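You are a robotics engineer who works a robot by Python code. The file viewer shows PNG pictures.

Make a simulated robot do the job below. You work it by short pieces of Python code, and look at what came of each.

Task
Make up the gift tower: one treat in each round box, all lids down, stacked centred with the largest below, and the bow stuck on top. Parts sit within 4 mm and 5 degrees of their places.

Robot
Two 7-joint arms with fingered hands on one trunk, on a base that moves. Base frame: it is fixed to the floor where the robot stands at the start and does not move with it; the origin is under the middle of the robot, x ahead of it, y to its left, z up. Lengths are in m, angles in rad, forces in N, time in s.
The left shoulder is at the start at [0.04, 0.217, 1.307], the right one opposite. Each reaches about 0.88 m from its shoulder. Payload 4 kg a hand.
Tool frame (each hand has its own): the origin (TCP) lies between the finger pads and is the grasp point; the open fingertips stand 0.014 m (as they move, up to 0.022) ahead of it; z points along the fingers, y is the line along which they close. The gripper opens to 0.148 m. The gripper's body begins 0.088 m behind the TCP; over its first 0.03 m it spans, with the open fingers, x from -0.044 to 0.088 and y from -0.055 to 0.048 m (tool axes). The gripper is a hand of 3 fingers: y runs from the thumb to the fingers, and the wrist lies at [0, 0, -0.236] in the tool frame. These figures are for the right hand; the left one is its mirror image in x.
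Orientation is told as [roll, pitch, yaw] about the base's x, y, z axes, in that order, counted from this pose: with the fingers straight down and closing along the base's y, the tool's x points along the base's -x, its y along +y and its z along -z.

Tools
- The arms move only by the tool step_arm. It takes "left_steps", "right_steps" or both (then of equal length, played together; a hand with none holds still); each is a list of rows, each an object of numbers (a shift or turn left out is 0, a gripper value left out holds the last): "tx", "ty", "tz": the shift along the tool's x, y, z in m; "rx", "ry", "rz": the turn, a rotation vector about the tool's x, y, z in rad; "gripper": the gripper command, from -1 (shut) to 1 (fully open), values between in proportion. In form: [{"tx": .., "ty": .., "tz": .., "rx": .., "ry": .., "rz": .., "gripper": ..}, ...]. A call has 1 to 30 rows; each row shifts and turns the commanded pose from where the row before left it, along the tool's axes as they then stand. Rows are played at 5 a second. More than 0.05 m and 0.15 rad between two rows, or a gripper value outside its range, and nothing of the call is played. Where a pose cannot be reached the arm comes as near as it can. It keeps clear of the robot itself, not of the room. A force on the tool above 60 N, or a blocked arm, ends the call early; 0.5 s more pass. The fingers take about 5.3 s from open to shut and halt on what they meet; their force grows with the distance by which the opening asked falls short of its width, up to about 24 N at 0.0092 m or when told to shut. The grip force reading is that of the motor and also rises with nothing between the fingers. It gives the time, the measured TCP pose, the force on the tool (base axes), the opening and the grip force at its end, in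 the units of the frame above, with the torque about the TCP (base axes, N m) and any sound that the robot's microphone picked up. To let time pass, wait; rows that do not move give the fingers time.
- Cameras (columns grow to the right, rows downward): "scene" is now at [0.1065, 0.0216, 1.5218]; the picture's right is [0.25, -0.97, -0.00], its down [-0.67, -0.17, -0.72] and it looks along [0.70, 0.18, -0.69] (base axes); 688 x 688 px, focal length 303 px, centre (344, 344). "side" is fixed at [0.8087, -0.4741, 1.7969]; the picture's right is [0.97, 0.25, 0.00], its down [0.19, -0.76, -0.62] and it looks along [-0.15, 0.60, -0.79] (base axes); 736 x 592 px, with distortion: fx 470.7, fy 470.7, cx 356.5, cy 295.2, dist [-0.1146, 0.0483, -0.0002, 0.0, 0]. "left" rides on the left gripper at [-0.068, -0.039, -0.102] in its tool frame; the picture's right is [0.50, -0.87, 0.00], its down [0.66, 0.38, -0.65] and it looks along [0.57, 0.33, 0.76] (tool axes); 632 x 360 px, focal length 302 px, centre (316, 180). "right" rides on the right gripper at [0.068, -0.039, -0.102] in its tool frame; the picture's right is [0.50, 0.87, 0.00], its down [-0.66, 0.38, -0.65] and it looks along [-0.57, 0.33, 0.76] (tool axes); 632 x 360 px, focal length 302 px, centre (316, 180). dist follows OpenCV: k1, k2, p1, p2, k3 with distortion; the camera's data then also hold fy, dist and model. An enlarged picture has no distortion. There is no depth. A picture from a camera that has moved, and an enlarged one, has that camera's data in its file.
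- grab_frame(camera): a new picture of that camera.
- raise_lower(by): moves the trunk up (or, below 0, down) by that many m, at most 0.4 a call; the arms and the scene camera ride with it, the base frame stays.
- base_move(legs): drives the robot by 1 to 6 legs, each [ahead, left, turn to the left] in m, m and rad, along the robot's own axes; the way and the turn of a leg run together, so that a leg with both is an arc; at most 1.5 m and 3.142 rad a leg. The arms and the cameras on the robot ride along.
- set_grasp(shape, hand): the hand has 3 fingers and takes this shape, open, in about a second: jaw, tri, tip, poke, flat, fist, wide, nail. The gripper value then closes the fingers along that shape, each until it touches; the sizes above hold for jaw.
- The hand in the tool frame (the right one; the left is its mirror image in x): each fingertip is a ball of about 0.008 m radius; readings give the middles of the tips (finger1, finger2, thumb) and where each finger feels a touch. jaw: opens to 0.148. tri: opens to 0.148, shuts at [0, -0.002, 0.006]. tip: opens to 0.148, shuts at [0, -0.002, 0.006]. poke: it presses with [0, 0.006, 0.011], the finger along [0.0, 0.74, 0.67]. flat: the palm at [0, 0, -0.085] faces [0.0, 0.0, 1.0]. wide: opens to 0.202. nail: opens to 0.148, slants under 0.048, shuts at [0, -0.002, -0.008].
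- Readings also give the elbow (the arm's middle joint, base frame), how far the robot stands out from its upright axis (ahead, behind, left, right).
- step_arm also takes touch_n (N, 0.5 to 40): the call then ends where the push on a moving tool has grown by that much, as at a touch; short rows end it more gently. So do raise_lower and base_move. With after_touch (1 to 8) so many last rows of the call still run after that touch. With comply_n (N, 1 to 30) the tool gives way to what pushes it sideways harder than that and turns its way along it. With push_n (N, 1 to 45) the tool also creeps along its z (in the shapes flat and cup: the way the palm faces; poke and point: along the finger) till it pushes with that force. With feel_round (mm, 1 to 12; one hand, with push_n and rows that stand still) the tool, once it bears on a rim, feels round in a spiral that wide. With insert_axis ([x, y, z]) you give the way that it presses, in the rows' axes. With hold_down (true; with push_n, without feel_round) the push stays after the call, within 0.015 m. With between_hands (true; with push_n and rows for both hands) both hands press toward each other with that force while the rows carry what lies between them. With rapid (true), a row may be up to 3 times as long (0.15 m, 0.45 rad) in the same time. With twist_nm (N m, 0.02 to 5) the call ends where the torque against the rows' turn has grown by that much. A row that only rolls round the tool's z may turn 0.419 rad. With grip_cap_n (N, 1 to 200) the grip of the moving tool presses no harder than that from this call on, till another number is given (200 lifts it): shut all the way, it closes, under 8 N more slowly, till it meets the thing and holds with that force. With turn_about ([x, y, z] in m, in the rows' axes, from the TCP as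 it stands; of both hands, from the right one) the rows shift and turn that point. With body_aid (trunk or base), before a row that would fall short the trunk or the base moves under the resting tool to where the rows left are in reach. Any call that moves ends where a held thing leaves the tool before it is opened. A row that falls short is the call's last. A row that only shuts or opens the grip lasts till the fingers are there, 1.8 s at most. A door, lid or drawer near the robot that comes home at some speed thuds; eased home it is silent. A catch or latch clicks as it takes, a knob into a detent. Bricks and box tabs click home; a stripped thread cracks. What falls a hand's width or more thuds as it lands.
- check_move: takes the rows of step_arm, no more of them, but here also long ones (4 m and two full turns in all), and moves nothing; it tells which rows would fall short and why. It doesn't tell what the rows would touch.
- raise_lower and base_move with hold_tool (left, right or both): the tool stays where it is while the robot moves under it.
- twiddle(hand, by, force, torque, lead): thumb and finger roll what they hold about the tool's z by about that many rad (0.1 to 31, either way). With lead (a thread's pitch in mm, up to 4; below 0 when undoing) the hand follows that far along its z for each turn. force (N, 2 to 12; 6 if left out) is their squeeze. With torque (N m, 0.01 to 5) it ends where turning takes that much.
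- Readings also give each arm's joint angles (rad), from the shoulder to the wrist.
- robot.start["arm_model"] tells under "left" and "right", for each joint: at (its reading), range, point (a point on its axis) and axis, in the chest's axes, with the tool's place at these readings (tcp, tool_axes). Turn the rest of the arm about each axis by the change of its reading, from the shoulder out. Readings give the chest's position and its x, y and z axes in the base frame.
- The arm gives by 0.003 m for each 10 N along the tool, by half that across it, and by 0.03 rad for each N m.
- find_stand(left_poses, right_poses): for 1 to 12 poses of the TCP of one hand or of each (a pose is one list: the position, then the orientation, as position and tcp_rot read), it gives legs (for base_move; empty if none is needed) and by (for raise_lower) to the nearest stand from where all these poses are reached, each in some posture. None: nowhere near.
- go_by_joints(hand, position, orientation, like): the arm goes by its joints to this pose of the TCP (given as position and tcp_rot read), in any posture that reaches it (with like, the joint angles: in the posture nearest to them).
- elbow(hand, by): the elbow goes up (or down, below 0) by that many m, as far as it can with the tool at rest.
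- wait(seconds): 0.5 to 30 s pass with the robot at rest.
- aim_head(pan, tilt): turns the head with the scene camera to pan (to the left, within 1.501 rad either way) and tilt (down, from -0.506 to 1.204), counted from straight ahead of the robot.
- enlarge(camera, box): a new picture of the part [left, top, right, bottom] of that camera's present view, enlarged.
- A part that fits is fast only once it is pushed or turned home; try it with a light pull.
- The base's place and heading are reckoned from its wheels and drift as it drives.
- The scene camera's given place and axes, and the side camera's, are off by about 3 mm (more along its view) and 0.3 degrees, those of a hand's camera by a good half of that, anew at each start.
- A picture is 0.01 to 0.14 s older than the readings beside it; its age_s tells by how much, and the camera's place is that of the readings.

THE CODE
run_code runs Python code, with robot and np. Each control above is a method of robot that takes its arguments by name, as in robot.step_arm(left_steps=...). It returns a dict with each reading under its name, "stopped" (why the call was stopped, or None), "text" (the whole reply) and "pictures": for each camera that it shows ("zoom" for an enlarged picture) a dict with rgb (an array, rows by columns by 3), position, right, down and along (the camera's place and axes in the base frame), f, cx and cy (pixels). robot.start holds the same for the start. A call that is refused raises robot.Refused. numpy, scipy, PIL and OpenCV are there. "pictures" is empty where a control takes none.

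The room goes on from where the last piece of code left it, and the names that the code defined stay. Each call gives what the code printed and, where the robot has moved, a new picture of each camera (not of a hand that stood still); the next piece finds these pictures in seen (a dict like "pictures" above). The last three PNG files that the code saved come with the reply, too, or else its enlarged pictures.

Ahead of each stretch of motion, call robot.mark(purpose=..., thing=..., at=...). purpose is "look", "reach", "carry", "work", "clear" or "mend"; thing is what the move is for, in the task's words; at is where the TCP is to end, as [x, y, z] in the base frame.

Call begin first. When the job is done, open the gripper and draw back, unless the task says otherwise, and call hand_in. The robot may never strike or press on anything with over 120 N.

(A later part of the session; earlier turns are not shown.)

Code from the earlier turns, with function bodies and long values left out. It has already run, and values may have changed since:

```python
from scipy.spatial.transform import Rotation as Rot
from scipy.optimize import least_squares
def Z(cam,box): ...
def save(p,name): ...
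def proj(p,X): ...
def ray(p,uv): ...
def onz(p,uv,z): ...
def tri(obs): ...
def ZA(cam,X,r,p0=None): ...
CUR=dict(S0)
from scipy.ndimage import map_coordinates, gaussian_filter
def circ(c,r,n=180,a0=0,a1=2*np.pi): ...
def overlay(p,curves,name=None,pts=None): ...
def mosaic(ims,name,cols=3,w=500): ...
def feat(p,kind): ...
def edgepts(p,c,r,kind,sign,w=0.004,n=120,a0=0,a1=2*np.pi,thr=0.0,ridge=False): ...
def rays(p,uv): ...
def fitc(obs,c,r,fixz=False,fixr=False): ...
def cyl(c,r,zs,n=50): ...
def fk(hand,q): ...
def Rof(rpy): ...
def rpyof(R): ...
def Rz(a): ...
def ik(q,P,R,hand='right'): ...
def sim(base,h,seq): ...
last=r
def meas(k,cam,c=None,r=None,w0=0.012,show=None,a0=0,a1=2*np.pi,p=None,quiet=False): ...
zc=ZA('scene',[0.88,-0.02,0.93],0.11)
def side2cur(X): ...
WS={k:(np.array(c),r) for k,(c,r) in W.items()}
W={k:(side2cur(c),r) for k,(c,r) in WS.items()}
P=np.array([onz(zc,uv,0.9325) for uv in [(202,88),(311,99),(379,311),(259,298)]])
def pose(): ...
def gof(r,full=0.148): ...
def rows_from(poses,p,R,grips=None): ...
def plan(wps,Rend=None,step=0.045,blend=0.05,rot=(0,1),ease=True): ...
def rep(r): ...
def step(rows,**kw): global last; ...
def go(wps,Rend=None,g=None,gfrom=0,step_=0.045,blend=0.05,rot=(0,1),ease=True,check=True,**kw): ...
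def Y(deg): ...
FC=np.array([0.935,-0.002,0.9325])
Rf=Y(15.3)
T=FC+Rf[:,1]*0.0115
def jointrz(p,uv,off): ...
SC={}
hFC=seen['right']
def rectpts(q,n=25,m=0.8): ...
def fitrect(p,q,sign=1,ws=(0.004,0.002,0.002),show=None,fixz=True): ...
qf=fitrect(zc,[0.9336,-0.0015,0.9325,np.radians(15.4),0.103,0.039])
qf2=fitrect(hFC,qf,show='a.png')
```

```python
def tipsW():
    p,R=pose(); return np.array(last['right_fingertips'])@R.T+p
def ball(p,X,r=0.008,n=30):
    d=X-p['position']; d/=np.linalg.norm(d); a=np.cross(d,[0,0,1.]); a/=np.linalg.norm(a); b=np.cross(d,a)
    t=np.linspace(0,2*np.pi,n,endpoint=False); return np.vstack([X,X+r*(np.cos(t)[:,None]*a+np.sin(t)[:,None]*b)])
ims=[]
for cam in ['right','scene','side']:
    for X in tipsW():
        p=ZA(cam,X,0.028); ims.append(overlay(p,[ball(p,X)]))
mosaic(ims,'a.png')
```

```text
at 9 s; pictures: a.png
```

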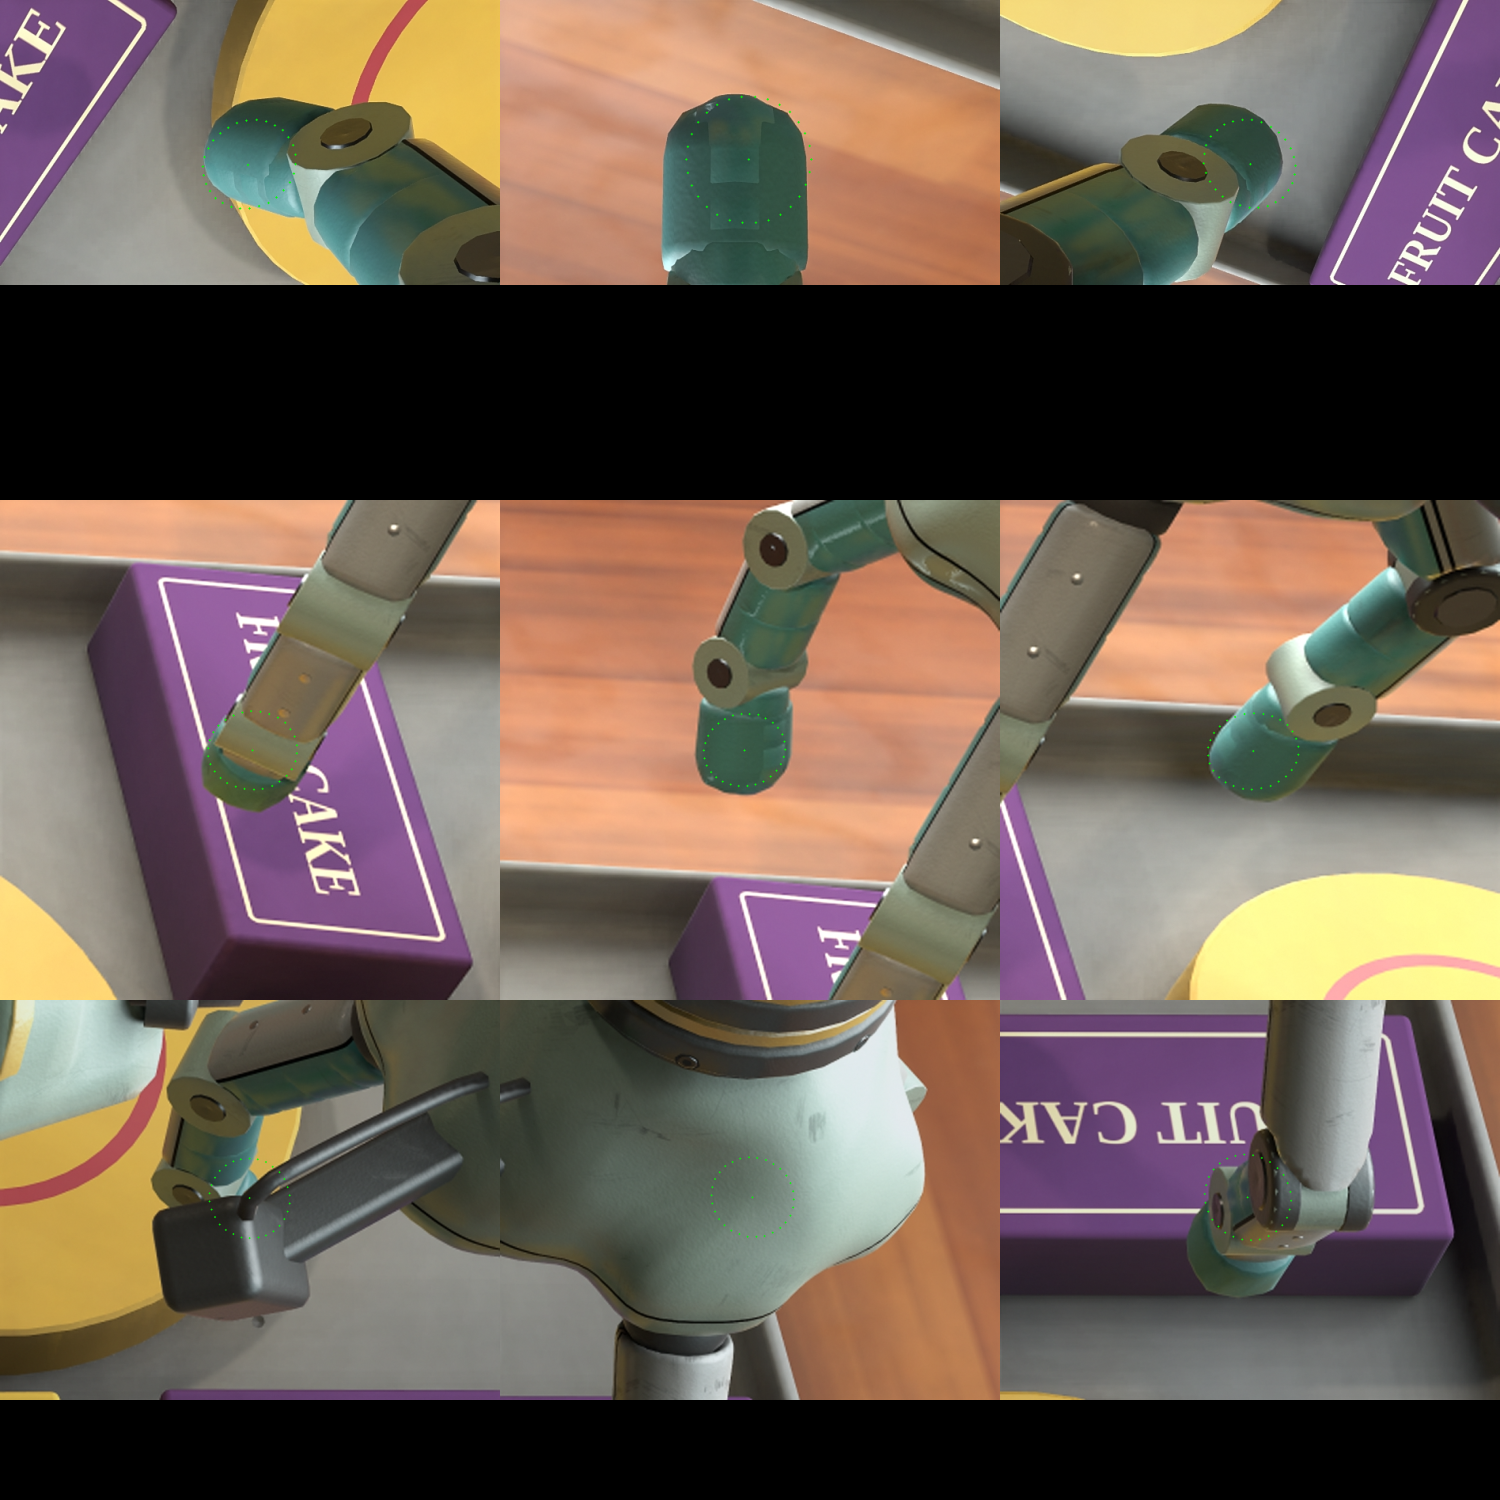

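```python
FC=np.array([0.9332,-0.0021,0.9335]); T=FC+Rf[:,1]*0.011; T[2]=0.9315
robot.mark(purpose='reach',thing='fruit cake treat',at=T.tolist())
go([T],Rf,step_=0.022,check=False)
step([dict(gripper=-1.0),{}],grip_cap_n=10)
```

```text
t: 10.0 | position: [0.9312, 0.0084, 0.9318] | tcp_rot: [0.0, 0.0, 0.272] | wrist_force: [0.1, 0.5, -0.3] | torque: [0.0, -0.02, -0.03] | gripper_width: 0.0946 | gripper_force: 0.1 | fingertips: [[0.0468, 0.027, 0.0062], [-0.0472, 0.0275, 0.0064], [0.0005, -0.0551, 0.0065]] | joint angles: [1.316, 1.286, -1.698, 1.22, -1.913, 1.412, 1.607] | elbow: [0.7078, -0.14, 1.2722] | right joints allow a turn about the tool's z of: [1.396, -4.538] | chest position: [0.2032, 0.1409, 1.307] | STOP: None
   err mm [ 0.9026 -0.1101  0.3   ]
t: 12.8 | position: [0.931, 0.0086, 0.9314] | tcp_rot: [0.0, 0.0, 0.274] | wrist_force: [-0.5, 0.2, -0.3] | mean force: [-0.12, 0.15, 0.01] | torque: [0.0, -0.01, -0.02] | gripper_width: 0.0607 | gripper_force: 10.4 | fingertips: [[0.0238, 0.018, 0.0047], [-0.0268, 0.0185, 0.0044], [-0.0004, -0.0431, 0.0068]] | touch: [[0.024, 0.012, 0.0052], [-0.0273, 0.0113, 0.0048], [-0.0002, -0.0378, 0.0067]] | joint angles: [1.316, 1.286, -1.698, 1.22, -1.911, 1.41, 1.607] | elbow: [0.7078, -0.14, 1.2722] | right joints allow a turn about the tool's z of: [1.396, -4.538] | chest position: [0.2033, 0.1409, 1.307] | STOP: None
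at 13 s; pictures: scene, right, side
```

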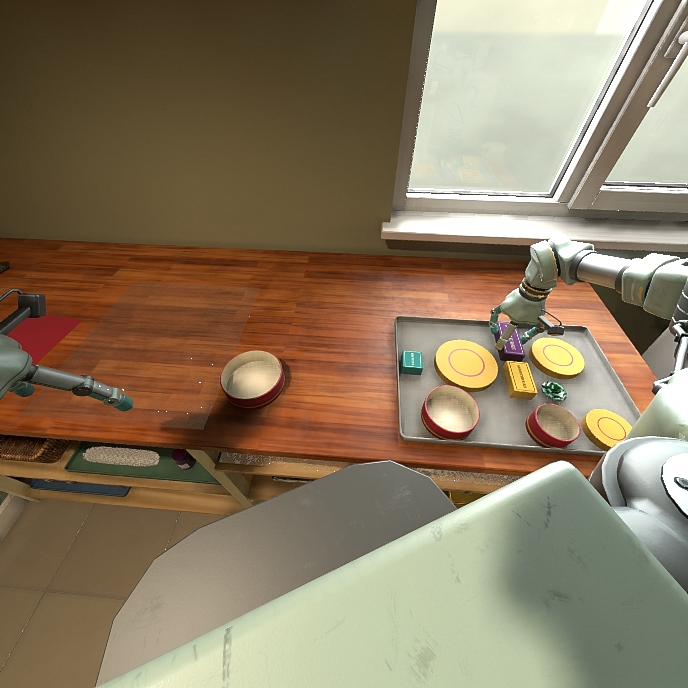

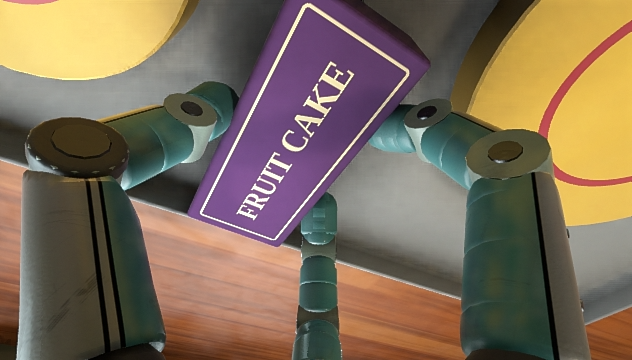

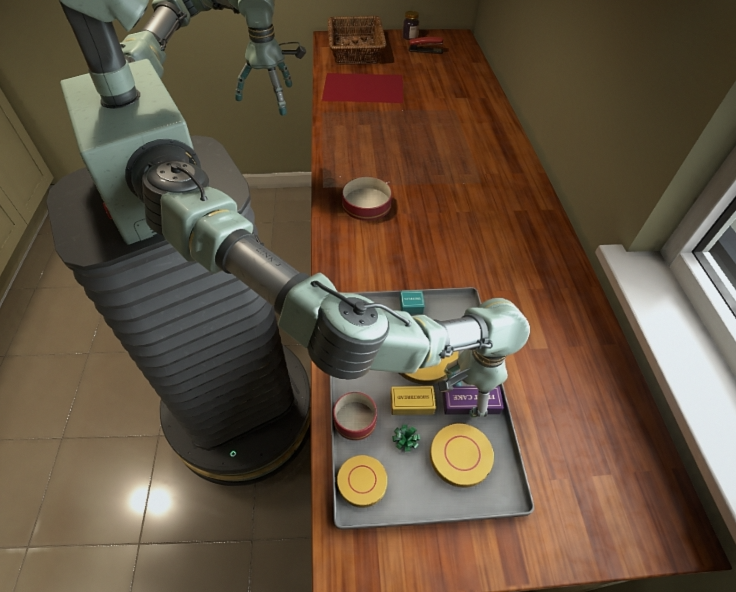

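```python
CUR.update(seen)
def intool(X):
    p,R=pose(); return R.T@(np.array(X[:3])-p)
hFC2=seen['right']
q=fitrect(hFC2,[0.9345,-0.0055,0.9358,np.radians(15.3),0.1025,0.0391],fixz=False,show='a.png'); print(intool(q))
fc_tool=intool(q); fc_yaw=q[3]-last['right_tcp_rot'][2]
RL=Y(60); BL=np.array([0.5732,0.5395,0.944])
T=BL+RL[:,1]*0.013; T[2]=0.990
p,_=pose()
robot.mark(purpose='carry',thing='fruit cake treat into the large box',at=[float(T[0]),float(T[1]),0.948])
go([[p[0],p[1],1.025],[T[0],T[1],1.025],T],RL,rot=(0.08,0.95))
```

```text
rect [ 0.9351 -0.0053  0.9349] 14.86 [0.1025 0.0391] [25 25 25 25] 0.009
[-0.0002 -0.0144 -0.0035]
CHECK 19 every row is in reach
right fingertips at the last pose, as now bent (base frame): [[0.535, 0.536, 0.986], [0.561, 0.58, 0.987], [0.6, 0.526, 0.985]]
t: 18.1 | position: [0.5636, 0.5455, 0.9922] | tcp_rot: [-0.003, -0.003, 1.048] | wrist_force: [0.6, -0.9, -1.4] | torque: [-0.03, -0.01, 0.0] | gripper_width: 0.0612 | gripper_force: 10.2 | fingertips: [[0.0237, 0.0164, 0.0043], [-0.0288, 0.0159, 0.0051], [-0.0009, -0.0449, 0.0056]] | touch: [[0.0247, 0.0109, 0.005], [-0.0281, 0.0099, 0.0052], [0.0004, -0.0399, 0.006]] | joint angles: [1.475, 0.072, -1.672, 1.236, -2.162, 1.723, 1.955] | elbow: [0.6345, 0.2731, 1.27] | right joints allow a turn about the tool's z of: [1.396, -4.887] | chest position: [0.2019, 0.1452, 1.3066] | STOP: None
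   err mm [ 1.6583 -0.5     2.2   ]
at 18 s; pictures: scene, right, side, a.png
```

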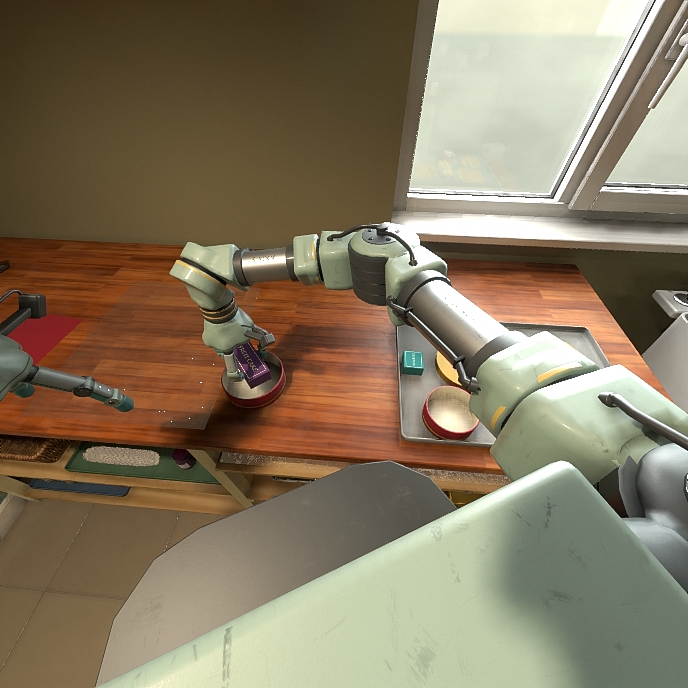

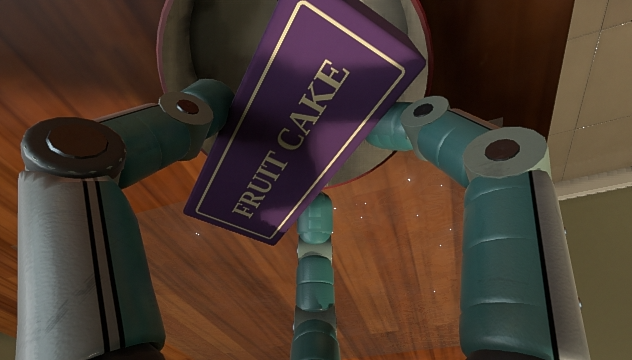

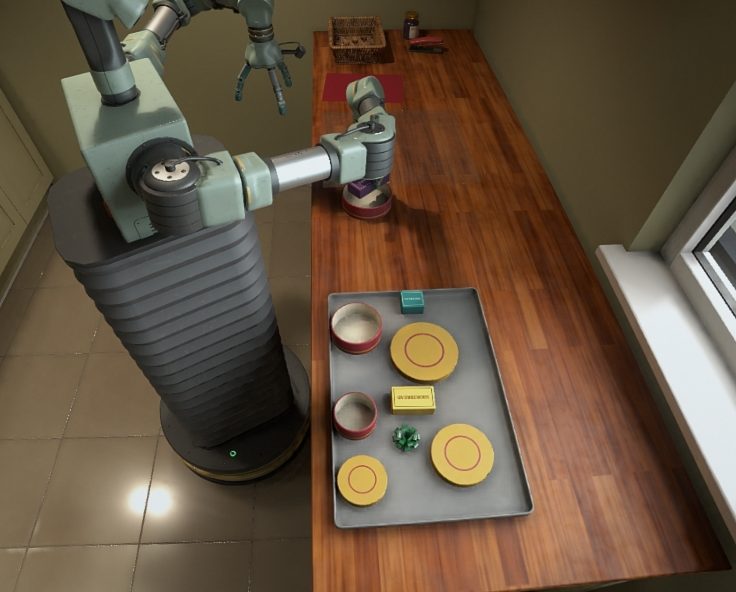

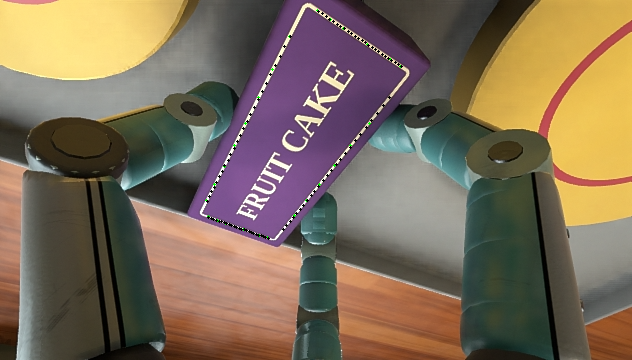

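```python
CUR.update(seen)
p,R=pose(); X=p+R@fc_tool
hFC3=seen['right']
q=fitrect(hFC3,[*X,np.radians(60),0.1025,0.0391],fixz=False); print(intool(q))
o=meas('boxL','right',p=hFC3,w0=0.005,show='a.png')
o2=meas('boxL','scene',w0=0.005)
zz=ZA('scene',[0.573,0.54,0.97],0.1)
q2=fitrect(zz,q,fixz=False,show='b.png'); q3=fitrect(zz,q,fixz=True)
```

```text
rect [0.5779 0.5389 0.9956] 58.84 [0.1025 0.0391] [24 25 25 25] 0.053
[-0.0014 -0.0157 -0.0033]
boxL right fixz [0.5742 0.5385 0.943  0.0679] 0.15 49 | fixr [0.5741 0.5376 0.945 ] 0.15
boxL scene fixz [0.574  0.5385 0.943  0.0667] 0.08 101 | fixr [0.5755 0.5402 0.9401] 0.08
rect [0.5783 0.5405 0.9921] 58.84 [0.1025 0.0391] [ 0 25 20 25] 0.028
rect [0.5765 0.5385 0.9956] 58.84 [0.1025 0.0388] [ 0 25 20 25] 0.03
at 18 s; pictures: a.png, b.png
```

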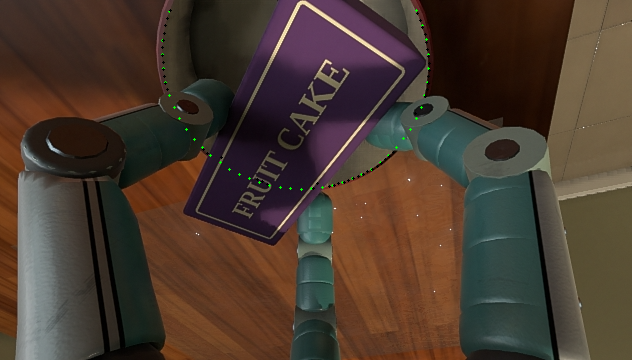

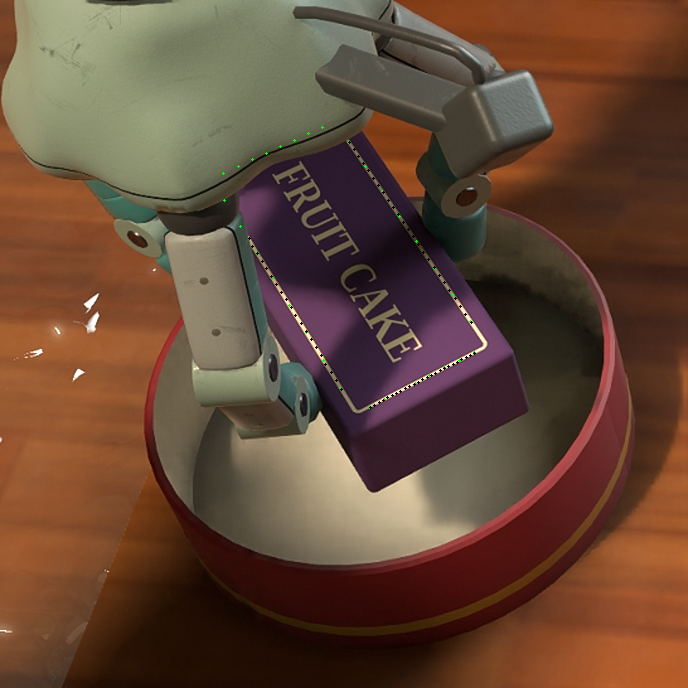

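```python
p,R=pose(); T=p+[-0.0032,-0.0008,0]; T[2]=0.948
robot.mark(purpose='carry',thing='fruit cake treat into the large box',at=T.tolist())
r=go([[T[0],T[1],0.978],T],RL,step_=0.012,blend=0.004,ease=False,check=False,touch_n=3)
zz=ZA('scene',[0.573,0.54,0.95],0.1); save(zz,'a.png')
p,R=pose()
q=fitrect(CUR['right'],[*(p+R@[-0.0014,-0.0157,-0.0033]),np.radians(59),0.1025,0.0391],fixz=False)
o=meas('boxL','right',p=CUR['right'],w0=0.005,show='b.png')
```

```text
t: 20.3 | position: [0.5587, 0.5467, 0.9475] | tcp_rot: [-0.003, -0.003, 1.048] | wrist_force: [-0.5, -0.3, -1.6] | torque: [0.02, 0.03, 0.0] | gripper_width: 0.0612 | gripper_force: 9.3 | fingertips: [[0.0237, 0.0164, 0.0043], [-0.0288, 0.0159, 0.0051], [-0.0009, -0.0449, 0.0056]] | touch: [[0.0252, 0.0112, 0.0053], [-0.0285, 0.0105, 0.0051], [0.0, -0.0397, 0.0059]] | joint angles: [1.396, 0.054, -1.689, 1.192, -2.194, 1.656, 1.969] | elbow: [0.6268, 0.2765, 1.2402] | right joints allow a turn about the tool's z of: [1.396, -5.061] | chest position: [0.2019, 0.1453, 1.3066] | STOP: None
   err mm [-1.7  2.  -0.5]
Traceback (most recent call last):
  File "code20", line 7, in <module>
    q=fitrect(CUR['right'],[*(p+R@[-0.0014,-0.0157,-0.0033]),np.radians(59),0.1025,0.0391],fixz=False)
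  File "code15", line 28, in fitrect
    U=np.array(U);I=np.array(I);D=rays(p,U);o=p['position']
                                  ~~~~^^^^^
  File "code6", line 29, in rays
    x=(uv[:,0]-p['cx'])/p['f']; y=(uv[:,1]-p['cy'])/p.get('fy',p['f'])
       ~~^^^^^
IndexError: too many indices for array: array is 1-dimensional, but 2 were indexed
at 20 s; pictures: scene, right, side, a.png
```

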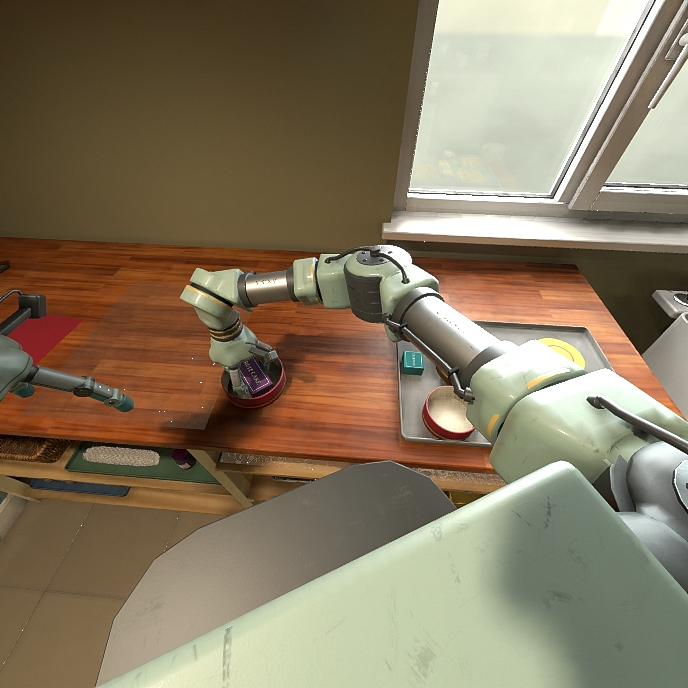

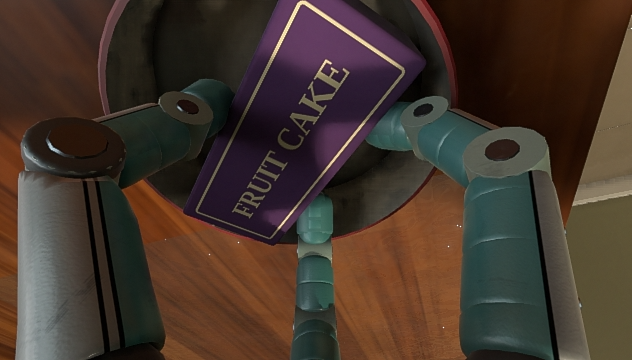

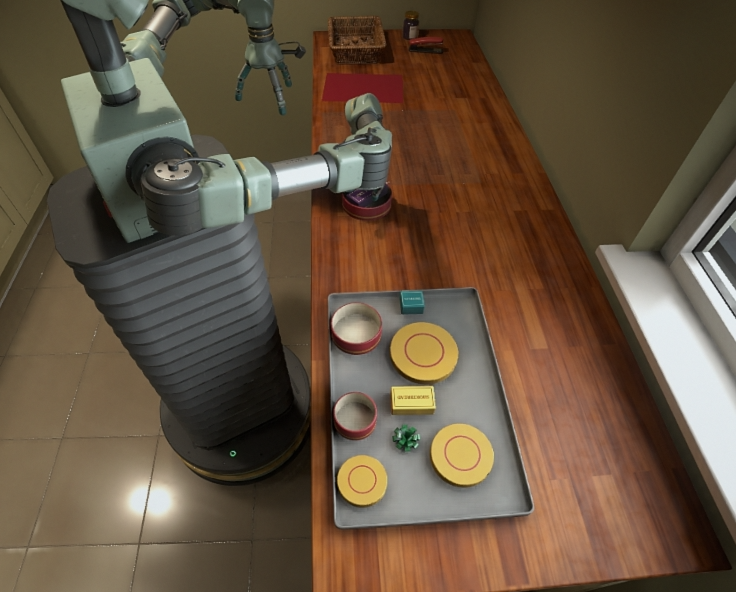

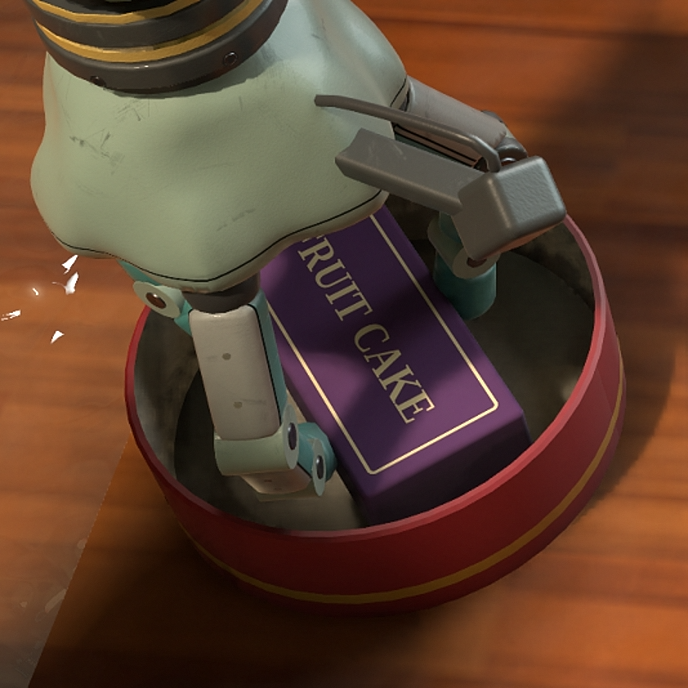

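```python
CUR.update(seen)
p,R=pose()
hFC4=seen['right']
q=fitrect(hFC4,[*(p+R@[-0.0014,-0.0157,-0.0033]),np.radians(59),0.1025,0.0391],fixz=False)
o=meas('boxL','right',p=hFC4,w0=0.005)
def drow(d,**kw):
    p,R=pose(); t=R.T@np.array(d,float); return dict(tx=float(t[0]),ty=float(t[1]),tz=float(t[2]),**kw)
def fresh(cams=('right','scene')):
    for c in cams: CUR[c]=robot.grab_frame(camera=c)['pictures'][c]
step([drow([0.0024,-0.0018,-0.0005]),dict(gripper=gof(0.0455)),{}])
fresh()
zz=ZA('scene',[0.573,0.54,0.95],0.1); save(zz,'a.png')
```

```text
rect [0.5745 0.5398 0.9515] 58.81 [0.1025 0.0391] [25 25 25 25] 0.003
boxL right fixz [0.5745 0.5398 0.943  0.068 ] 0.2 72 | fixr [0.5743 0.5388 0.9445] 0.2
t: 21.8 | position: [0.5623, 0.5448, 0.947] | tcp_rot: [0.005, 0.006, 1.047] | wrist_force: [-0.1, 0.2, -0.1] | mean force: [-0.33, -0.33, 0.12] | torque: [0.0, 0.03, 0.0] | gripper_width: 0.0748 | gripper_force: 0.1 | fingertips: [[0.0391, 0.0231, 0.0064], [-0.0392, 0.0221, 0.0065], [0.0006, -0.0457, 0.006]] | joint angles: [1.395, 0.059, -1.688, 1.185, -2.185, 1.658, 1.955] | elbow: [0.6278, 0.2736, 1.2425] | right joints allow a turn about the tool's z of: [1.396, -5.061] | chest position: [0.2018, 0.1451, 1.3066] | STOP: None
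at 22 s; pictures: scene, right, side, a.png
```

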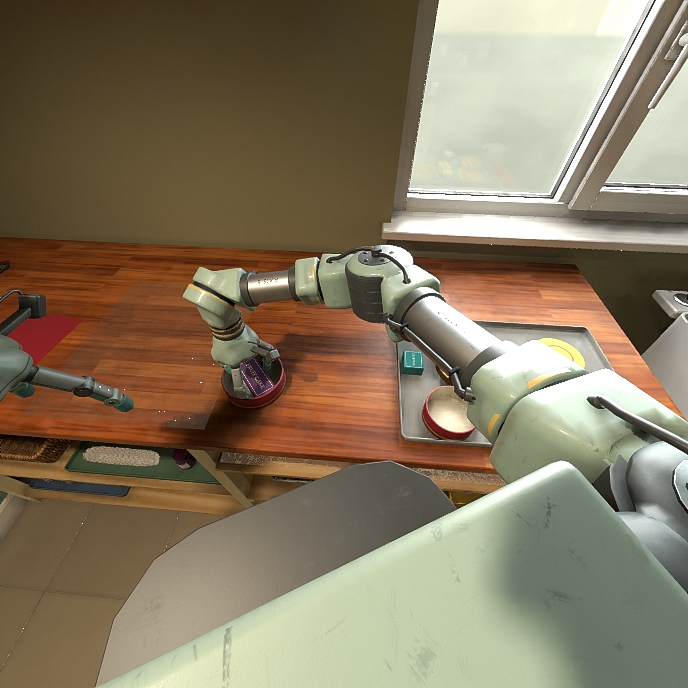

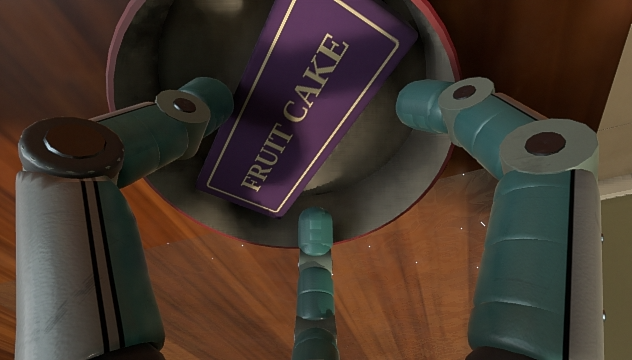

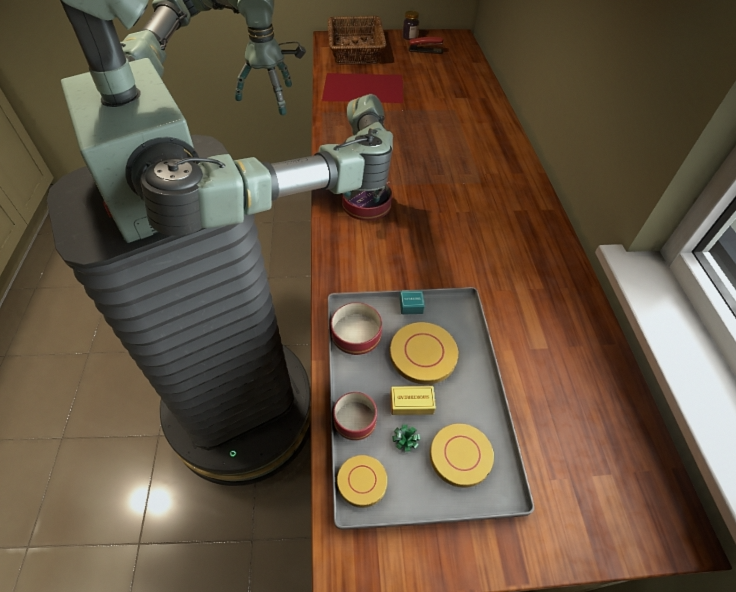

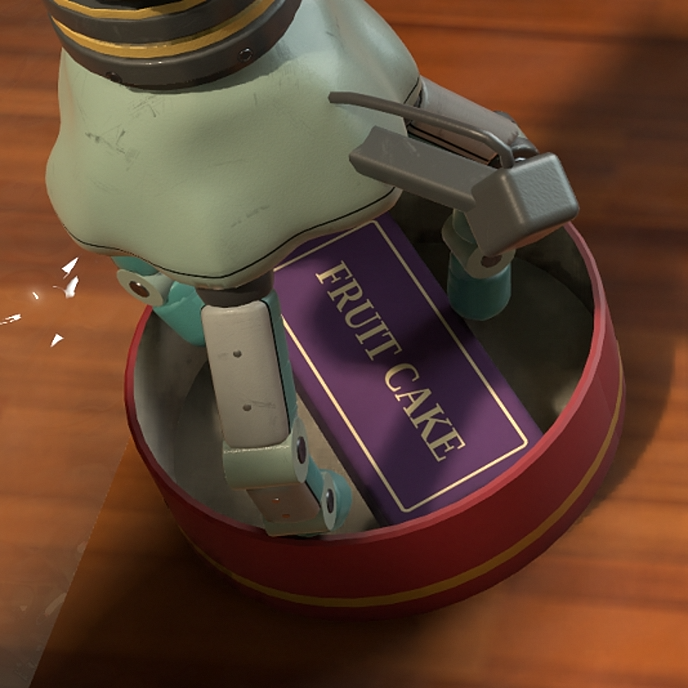

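```python
CUR.update(seen)
hFC5=seen['right']
q=fitrect(hFC5,[0.577,0.538,0.934,np.radians(59),0.1025,0.0391],fixz=False,ws=(0.005,0.003,0.002))
o=meas('boxL','right',p=hFC5,w0=0.005,show='a.png')
q2=fitrect(zz,q,fixz=False); q[2]=0.932; q2=fitrect(zz,q)
o2=meas('boxL','scene',w0=0.005)
```

```text
rect [0.5496 0.4902 0.934 ] 59.66 [0.1025 0.0391] [ 1  0 13 10] 0.01
boxL right fixz [0.5735 0.5388 0.943  0.0679] 0.12 79 | fixr [0.5734 0.5378 0.9444] 0.11
rect [0.5505 0.4917 0.9311] 59.53 [0.1025 0.0391] [ 2  0 13 13] 0.035
rect [0.5501 0.4912 0.932 ] 59.57 [0.1025 0.039 ] [ 2  0 13 13] 0.034
boxL scene fixz [0.574  0.5384 0.943  0.0666] 0.15 72 | fixr [0.5758 0.5406 0.9394] 0.15
at 22 s; pictures: a.png
```

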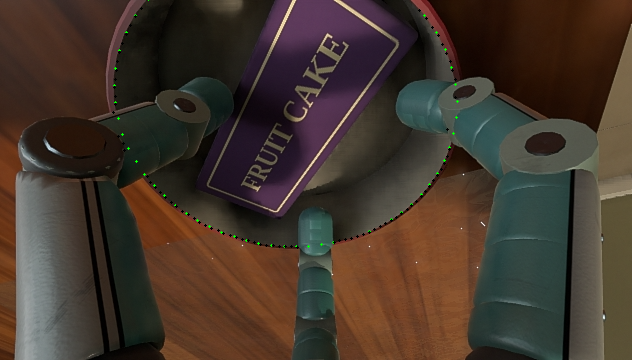

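```python
P=np.array([onz(hFC5,uv,0.934) for uv in [(206,187),(401,35)]]);print(P.mean(0))
q=fitrect(hFC5,[*P.mean(0),np.radians(59.6),0.1025,0.0391],fixz=False,ws=(0.0025,0.002),show='a.png')
q[2]=0.932; q2=fitrect(zz,q,ws=(0.003,0.002),show='b.png')
```

```text
[0.5753 0.5327 0.934 ]
rect [0.575  0.5336 0.934 ] 59.61 [0.1025 0.0391] [25 15 25 25] 0.007
rect [0.5756 0.5345 0.932 ] 59.54 [0.1024 0.039 ] [23 25 24 25] 0.022
at 22 s; pictures: a.png, b.png
```

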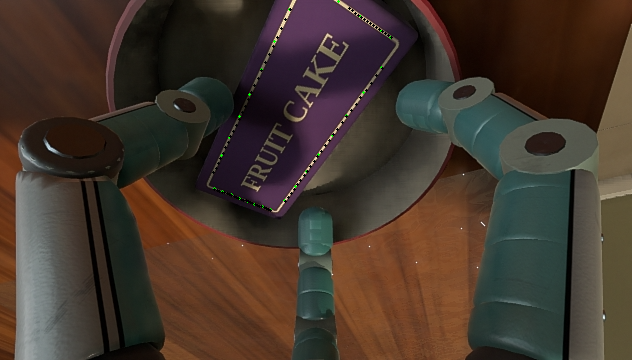

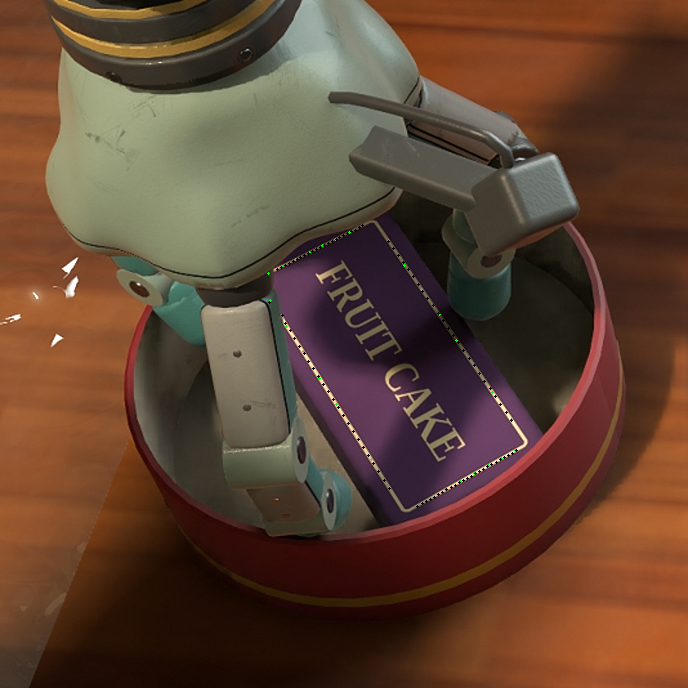

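```python
p,R=pose(); piv=np.array([0,0.0226,0.0065])
def tilted(th,dy):
    Q=R@Rot.from_rotvec([th,0,0]).as_matrix(); return (p+R@piv+R[:,1]*dy-Q@piv,Q)
ps=[tilted(-0.03,-0.004),tilted(-0.10,-0.0055),tilted(-0.16,-0.0055),tilted(-0.16,-0.0035),tilted(-0.16,-0.0015),tilted(-0.16,0.0006)]
robot.mark(purpose='mend',thing='fruit cake treat, centre it in the large box',at=ps[-1][0].tolist())
step(rows_from(ps,p,R))
fresh()
q=fitrect(CUR['right'],[0.573,0.535,0.934,np.radians(59.6),0.1025,0.0391],fixz=False,ws=(0.003,0.002),show='a.png')
o=meas('boxL','right',p=CUR['right'],w0=0.005)
zz=ZA('scene',[0.573,0.54,0.95],0.1);q[2]=0.932; q2=fitrect(zz,q,ws=(0.003,0.002),show='b.png')
o2=meas('boxL','scene',w0=0.005)
```

```text
t: 23.6 | position: [0.5628, 0.5444, 0.9427] | tcp_rot: [0.159, 0.002, 1.048] | wrist_force: [0.4, -0.5, 0.1] | torque: [0.0, 0.02, 0.02] | gripper_width: 0.0752 | gripper_force: 0.0 | fingertips: [[0.0391, 0.0231, 0.0064], [-0.0392, 0.0221, 0.0065], [0.0006, -0.0457, 0.006]] | touch: [-, -, [0.0004, -0.0394, 0.0064]] | joint angles: [1.337, 0.14, -1.595, 1.215, -2.124, 1.573, 1.913] | elbow: [0.6466, 0.2489, 1.2211] | right joints allow a turn about the tool's z of: [1.396, -4.887] | chest position: [0.2021, 0.1448, 1.3066] | STOP: None
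rect [0.5735 0.5362 0.9331] 59.45 [0.1025 0.0391] [24 17 25 25] 0.026
boxL right fixz [0.5735 0.5399 0.943  0.0674] 0.2 80 | fixr [0.5735 0.5394 0.9436] 0.2
rect [0.5736 0.5355 0.932 ] 59.52 [0.1025 0.039 ] [ 0 25 11 25] 0.027
boxL scene fixz [0.5738 0.5385 0.943  0.0666] 0.12 73 | fixr [0.5756 0.5407 0.9395] 0.12
at 24 s; pictures: scene, right, side, a.png, b.png
```

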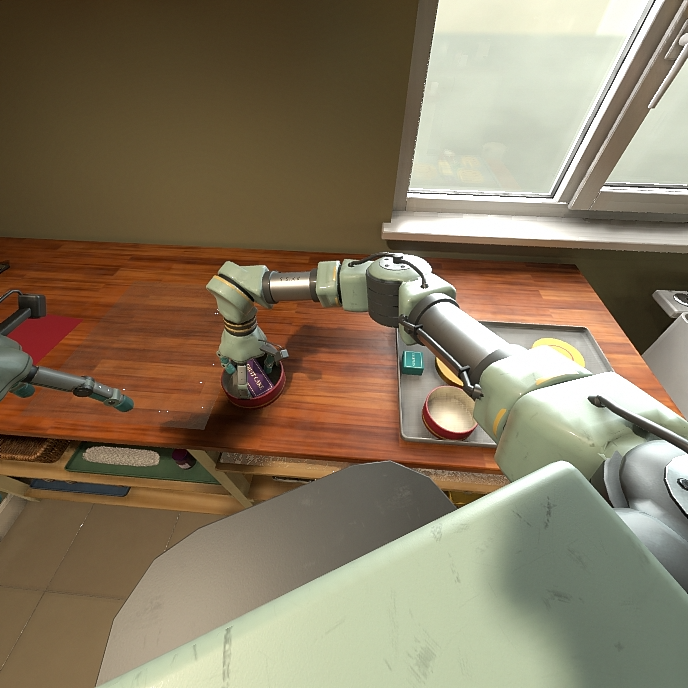

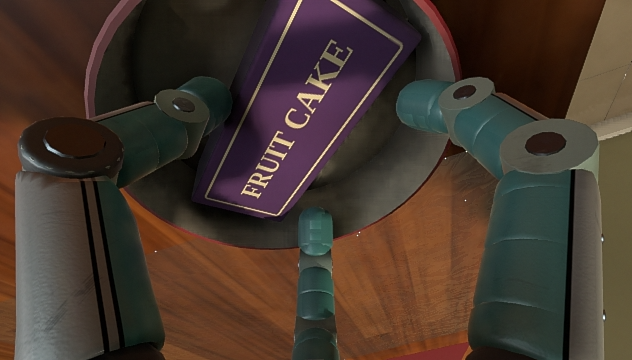

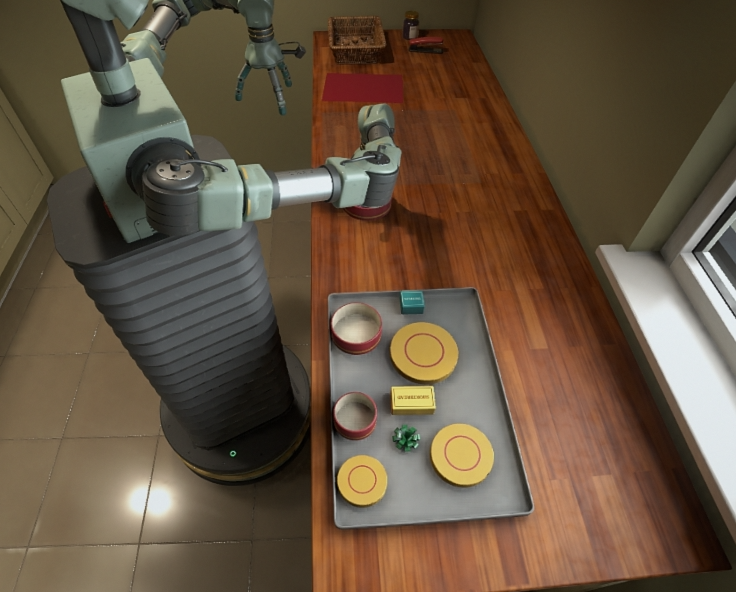

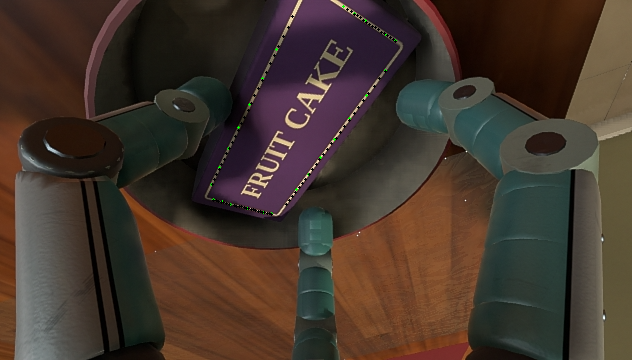

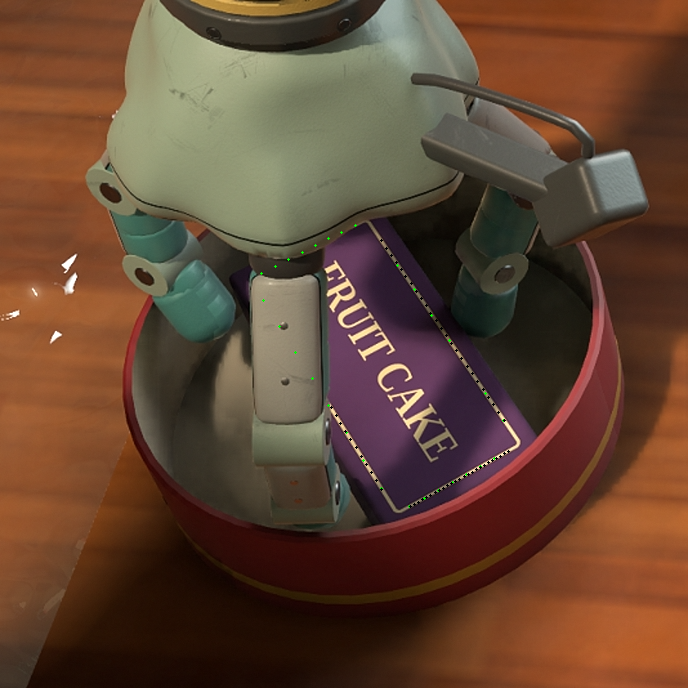

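```python
qs=fitrect(zc,[0.8175,-0.035,0.932,np.radians(15.6),0.077,0.039],sign=-1,ws=(0.004,0.002))
SB=np.array([qs[0],qs[1]-0.0005,0.934]); Rs=Y(np.degrees(qs[3]))
T=SB+Rs[:,1]*0.011; T[2]=0.972
p,R=pose(); p1=p+np.array([-0.866,0.5,0])*0.0011
robot.mark(purpose='reach',thing='shortbread treat',at=[float(T[0]),float(T[1]),0.933])
ps=[(p1,R)]+plan([[p1[0],p1[1],1.015],[T[0],T[1],1.015],T],Rs,rot=(0.04,0.9))
rows=rows_from(ps,p,R,[gof(0.0495) if i>4 else None for i in range(len(ps))])
print(robot.check_move(right_steps=rows)['text'])
step(rows); print((pose()[0]-T)*1000)
fresh()
hSB=CUR['right']
q=fitrect(hSB,[*SB,qs[3],qs[4],qs[5]],sign=-1,fixz=False,ws=(0.003,0.002),show='a.png'); print(intool(q))
zz=ZA('scene',[0.573,0.54,0.95],0.1); q2=fitrect(zz,q2,ws=(0.003,0.002),show='b.png')
o2=meas('boxL','scene',w0=0.005)
```

```text
rect [ 0.8178 -0.0348  0.932 ] 15.87 [0.0762 0.0391] [25 25 25 25] 0.027
every row is in reach
right fingertips at the last pose, as now bent (base frame): [[0.769, -0.014, 0.964], [0.844, 0.007, 0.964], [0.825, -0.069, 0.964]]
t: 28.6 | position: [0.8125, -0.0265, 0.9689] | tcp_rot: [0.005, 0.0, 0.272] | wrist_force: [-0.5, -0.6, -0.9] | torque: [0.04, 0.02, -0.01] | gripper_width: 0.0828 | gripper_force: 0.1 | fingertips: [[0.0426, 0.0252, 0.0067], [-0.0422, 0.0248, 0.0063], [0.0007, -0.0486, 0.0062]] | joint angles: [1.248, 1.614, -1.595, 1.834, -2.068, 1.454, 1.897] | elbow: [0.6479, -0.2358, 1.3007] | right joints allow a turn about the tool's z of: [1.047, -4.887] | chest position: [0.2024, 0.1395, 1.3064] | STOP: None
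[-2.3348 -1.7434 -3.1   ]
rect [ 0.8168 -0.0362  0.935 ] 15.89 [0.0762 0.0391] [25 25 25 25] 0.018
[-0.0016 -0.0107  0.0338]
rect [0.5726 0.5362 0.932 ] 59.73 [0.1024 0.039 ] [25 25 25 25] 0.015
boxL scene fixz [0.5741 0.5384 0.943  0.0667] 0.08 118 | fixr [0.5752 0.5398 0.9408] 0.07
at 29 s; pictures: scene, right, side, a.png, b.png
```

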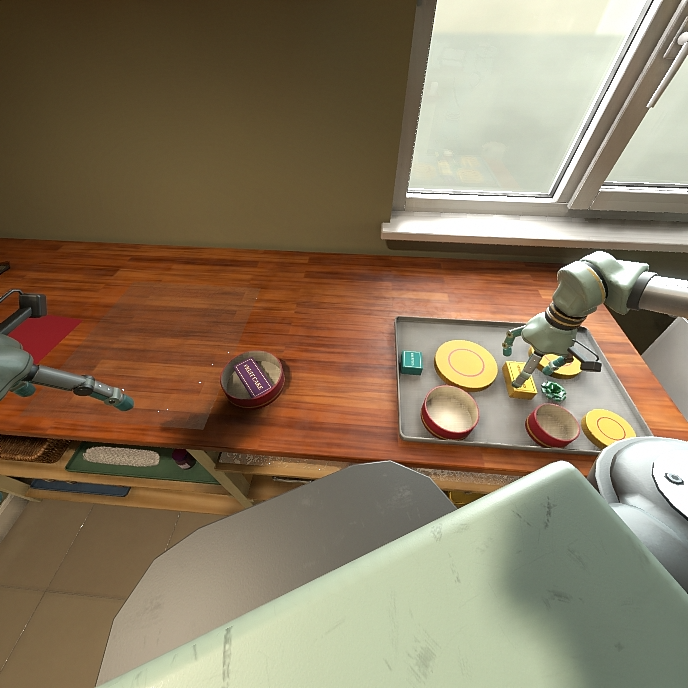

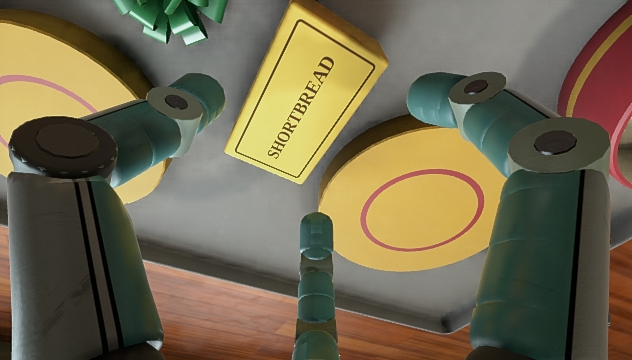

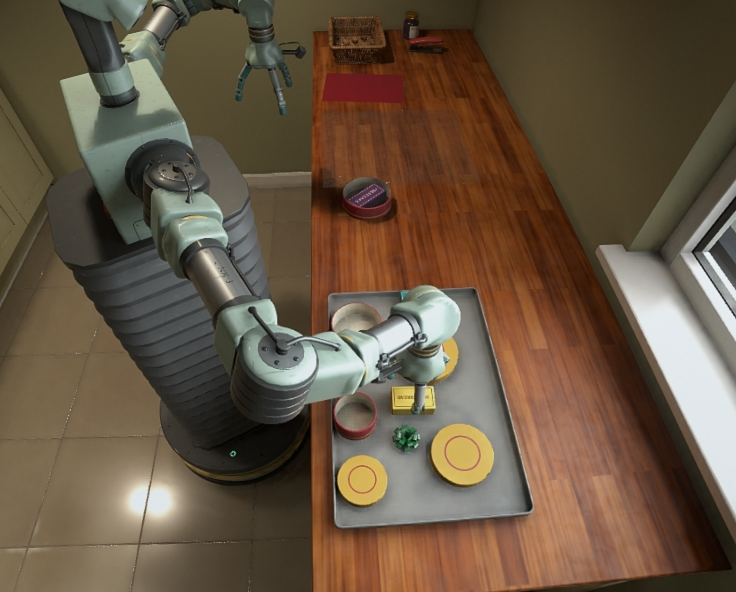

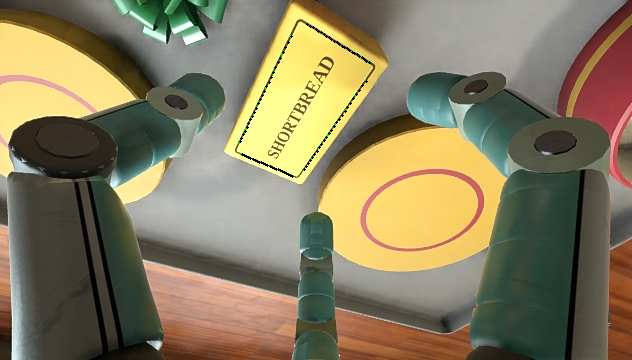

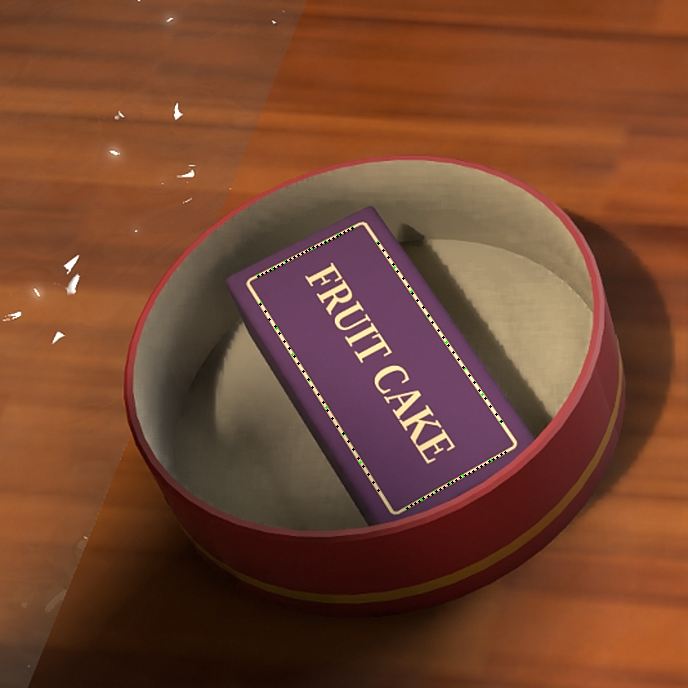

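```python
HC=np.array([0.0008,0.0014,0])
p,R=pose(); T=q[:3]+R@HC+Rs[:,1]*0.0108; T[2]=0.9335
robot.mark(purpose='reach',thing='shortbread treat',at=T.tolist())
rows=rows_from(plan([T],None,step=0.016),p,R)+[{},dict(gripper=-1.0)]
step(rows,grip_cap_n=8); print((pose()[0]-T)*1000)
fresh(['right'])
q=fitrect(CUR['right'],q,sign=-1,fixz=False,ws=(0.004,0.002),show='a.png'); print(intool(q))
```

```text
t: 31.7 | position: [0.8135, -0.0228, 0.9355] | tcp_rot: [0.005, 0.0, 0.272] | wrist_force: [-0.6, -0.5, 0.0] | mean force: [0.03, -0.03, 0.02] | torque: [0.01, 0.0, -0.01] | gripper_width: 0.0624 | gripper_force: 8.5 | fingertips: [[0.0284, 0.0189, 0.0053], [-0.0283, 0.0188, 0.0053], [0.0, -0.0416, 0.0057]] | touch: [[0.0285, 0.0134, 0.005], [-0.029, 0.0132, 0.0057], [-0.0004, -0.0364, 0.0059]] | joint angles: [1.189, 1.571, -1.639, 1.794, -2.049, 1.328, 1.957] | elbow: [0.6537, -0.2261, 1.2972] | right joints allow a turn about the tool's z of: [1.047, -4.887] | chest position: [0.2023, 0.1394, 1.3064] | STOP: None
[0.7631 1.8554 2.    ]
rect [ 0.8169 -0.0351  0.9351] 15.71 [0.0762 0.0391] [25 25 25 25] 0.062
[ 0.     -0.0127  0.0003]
at 32 s; pictures: scene, right, side, a.png
```

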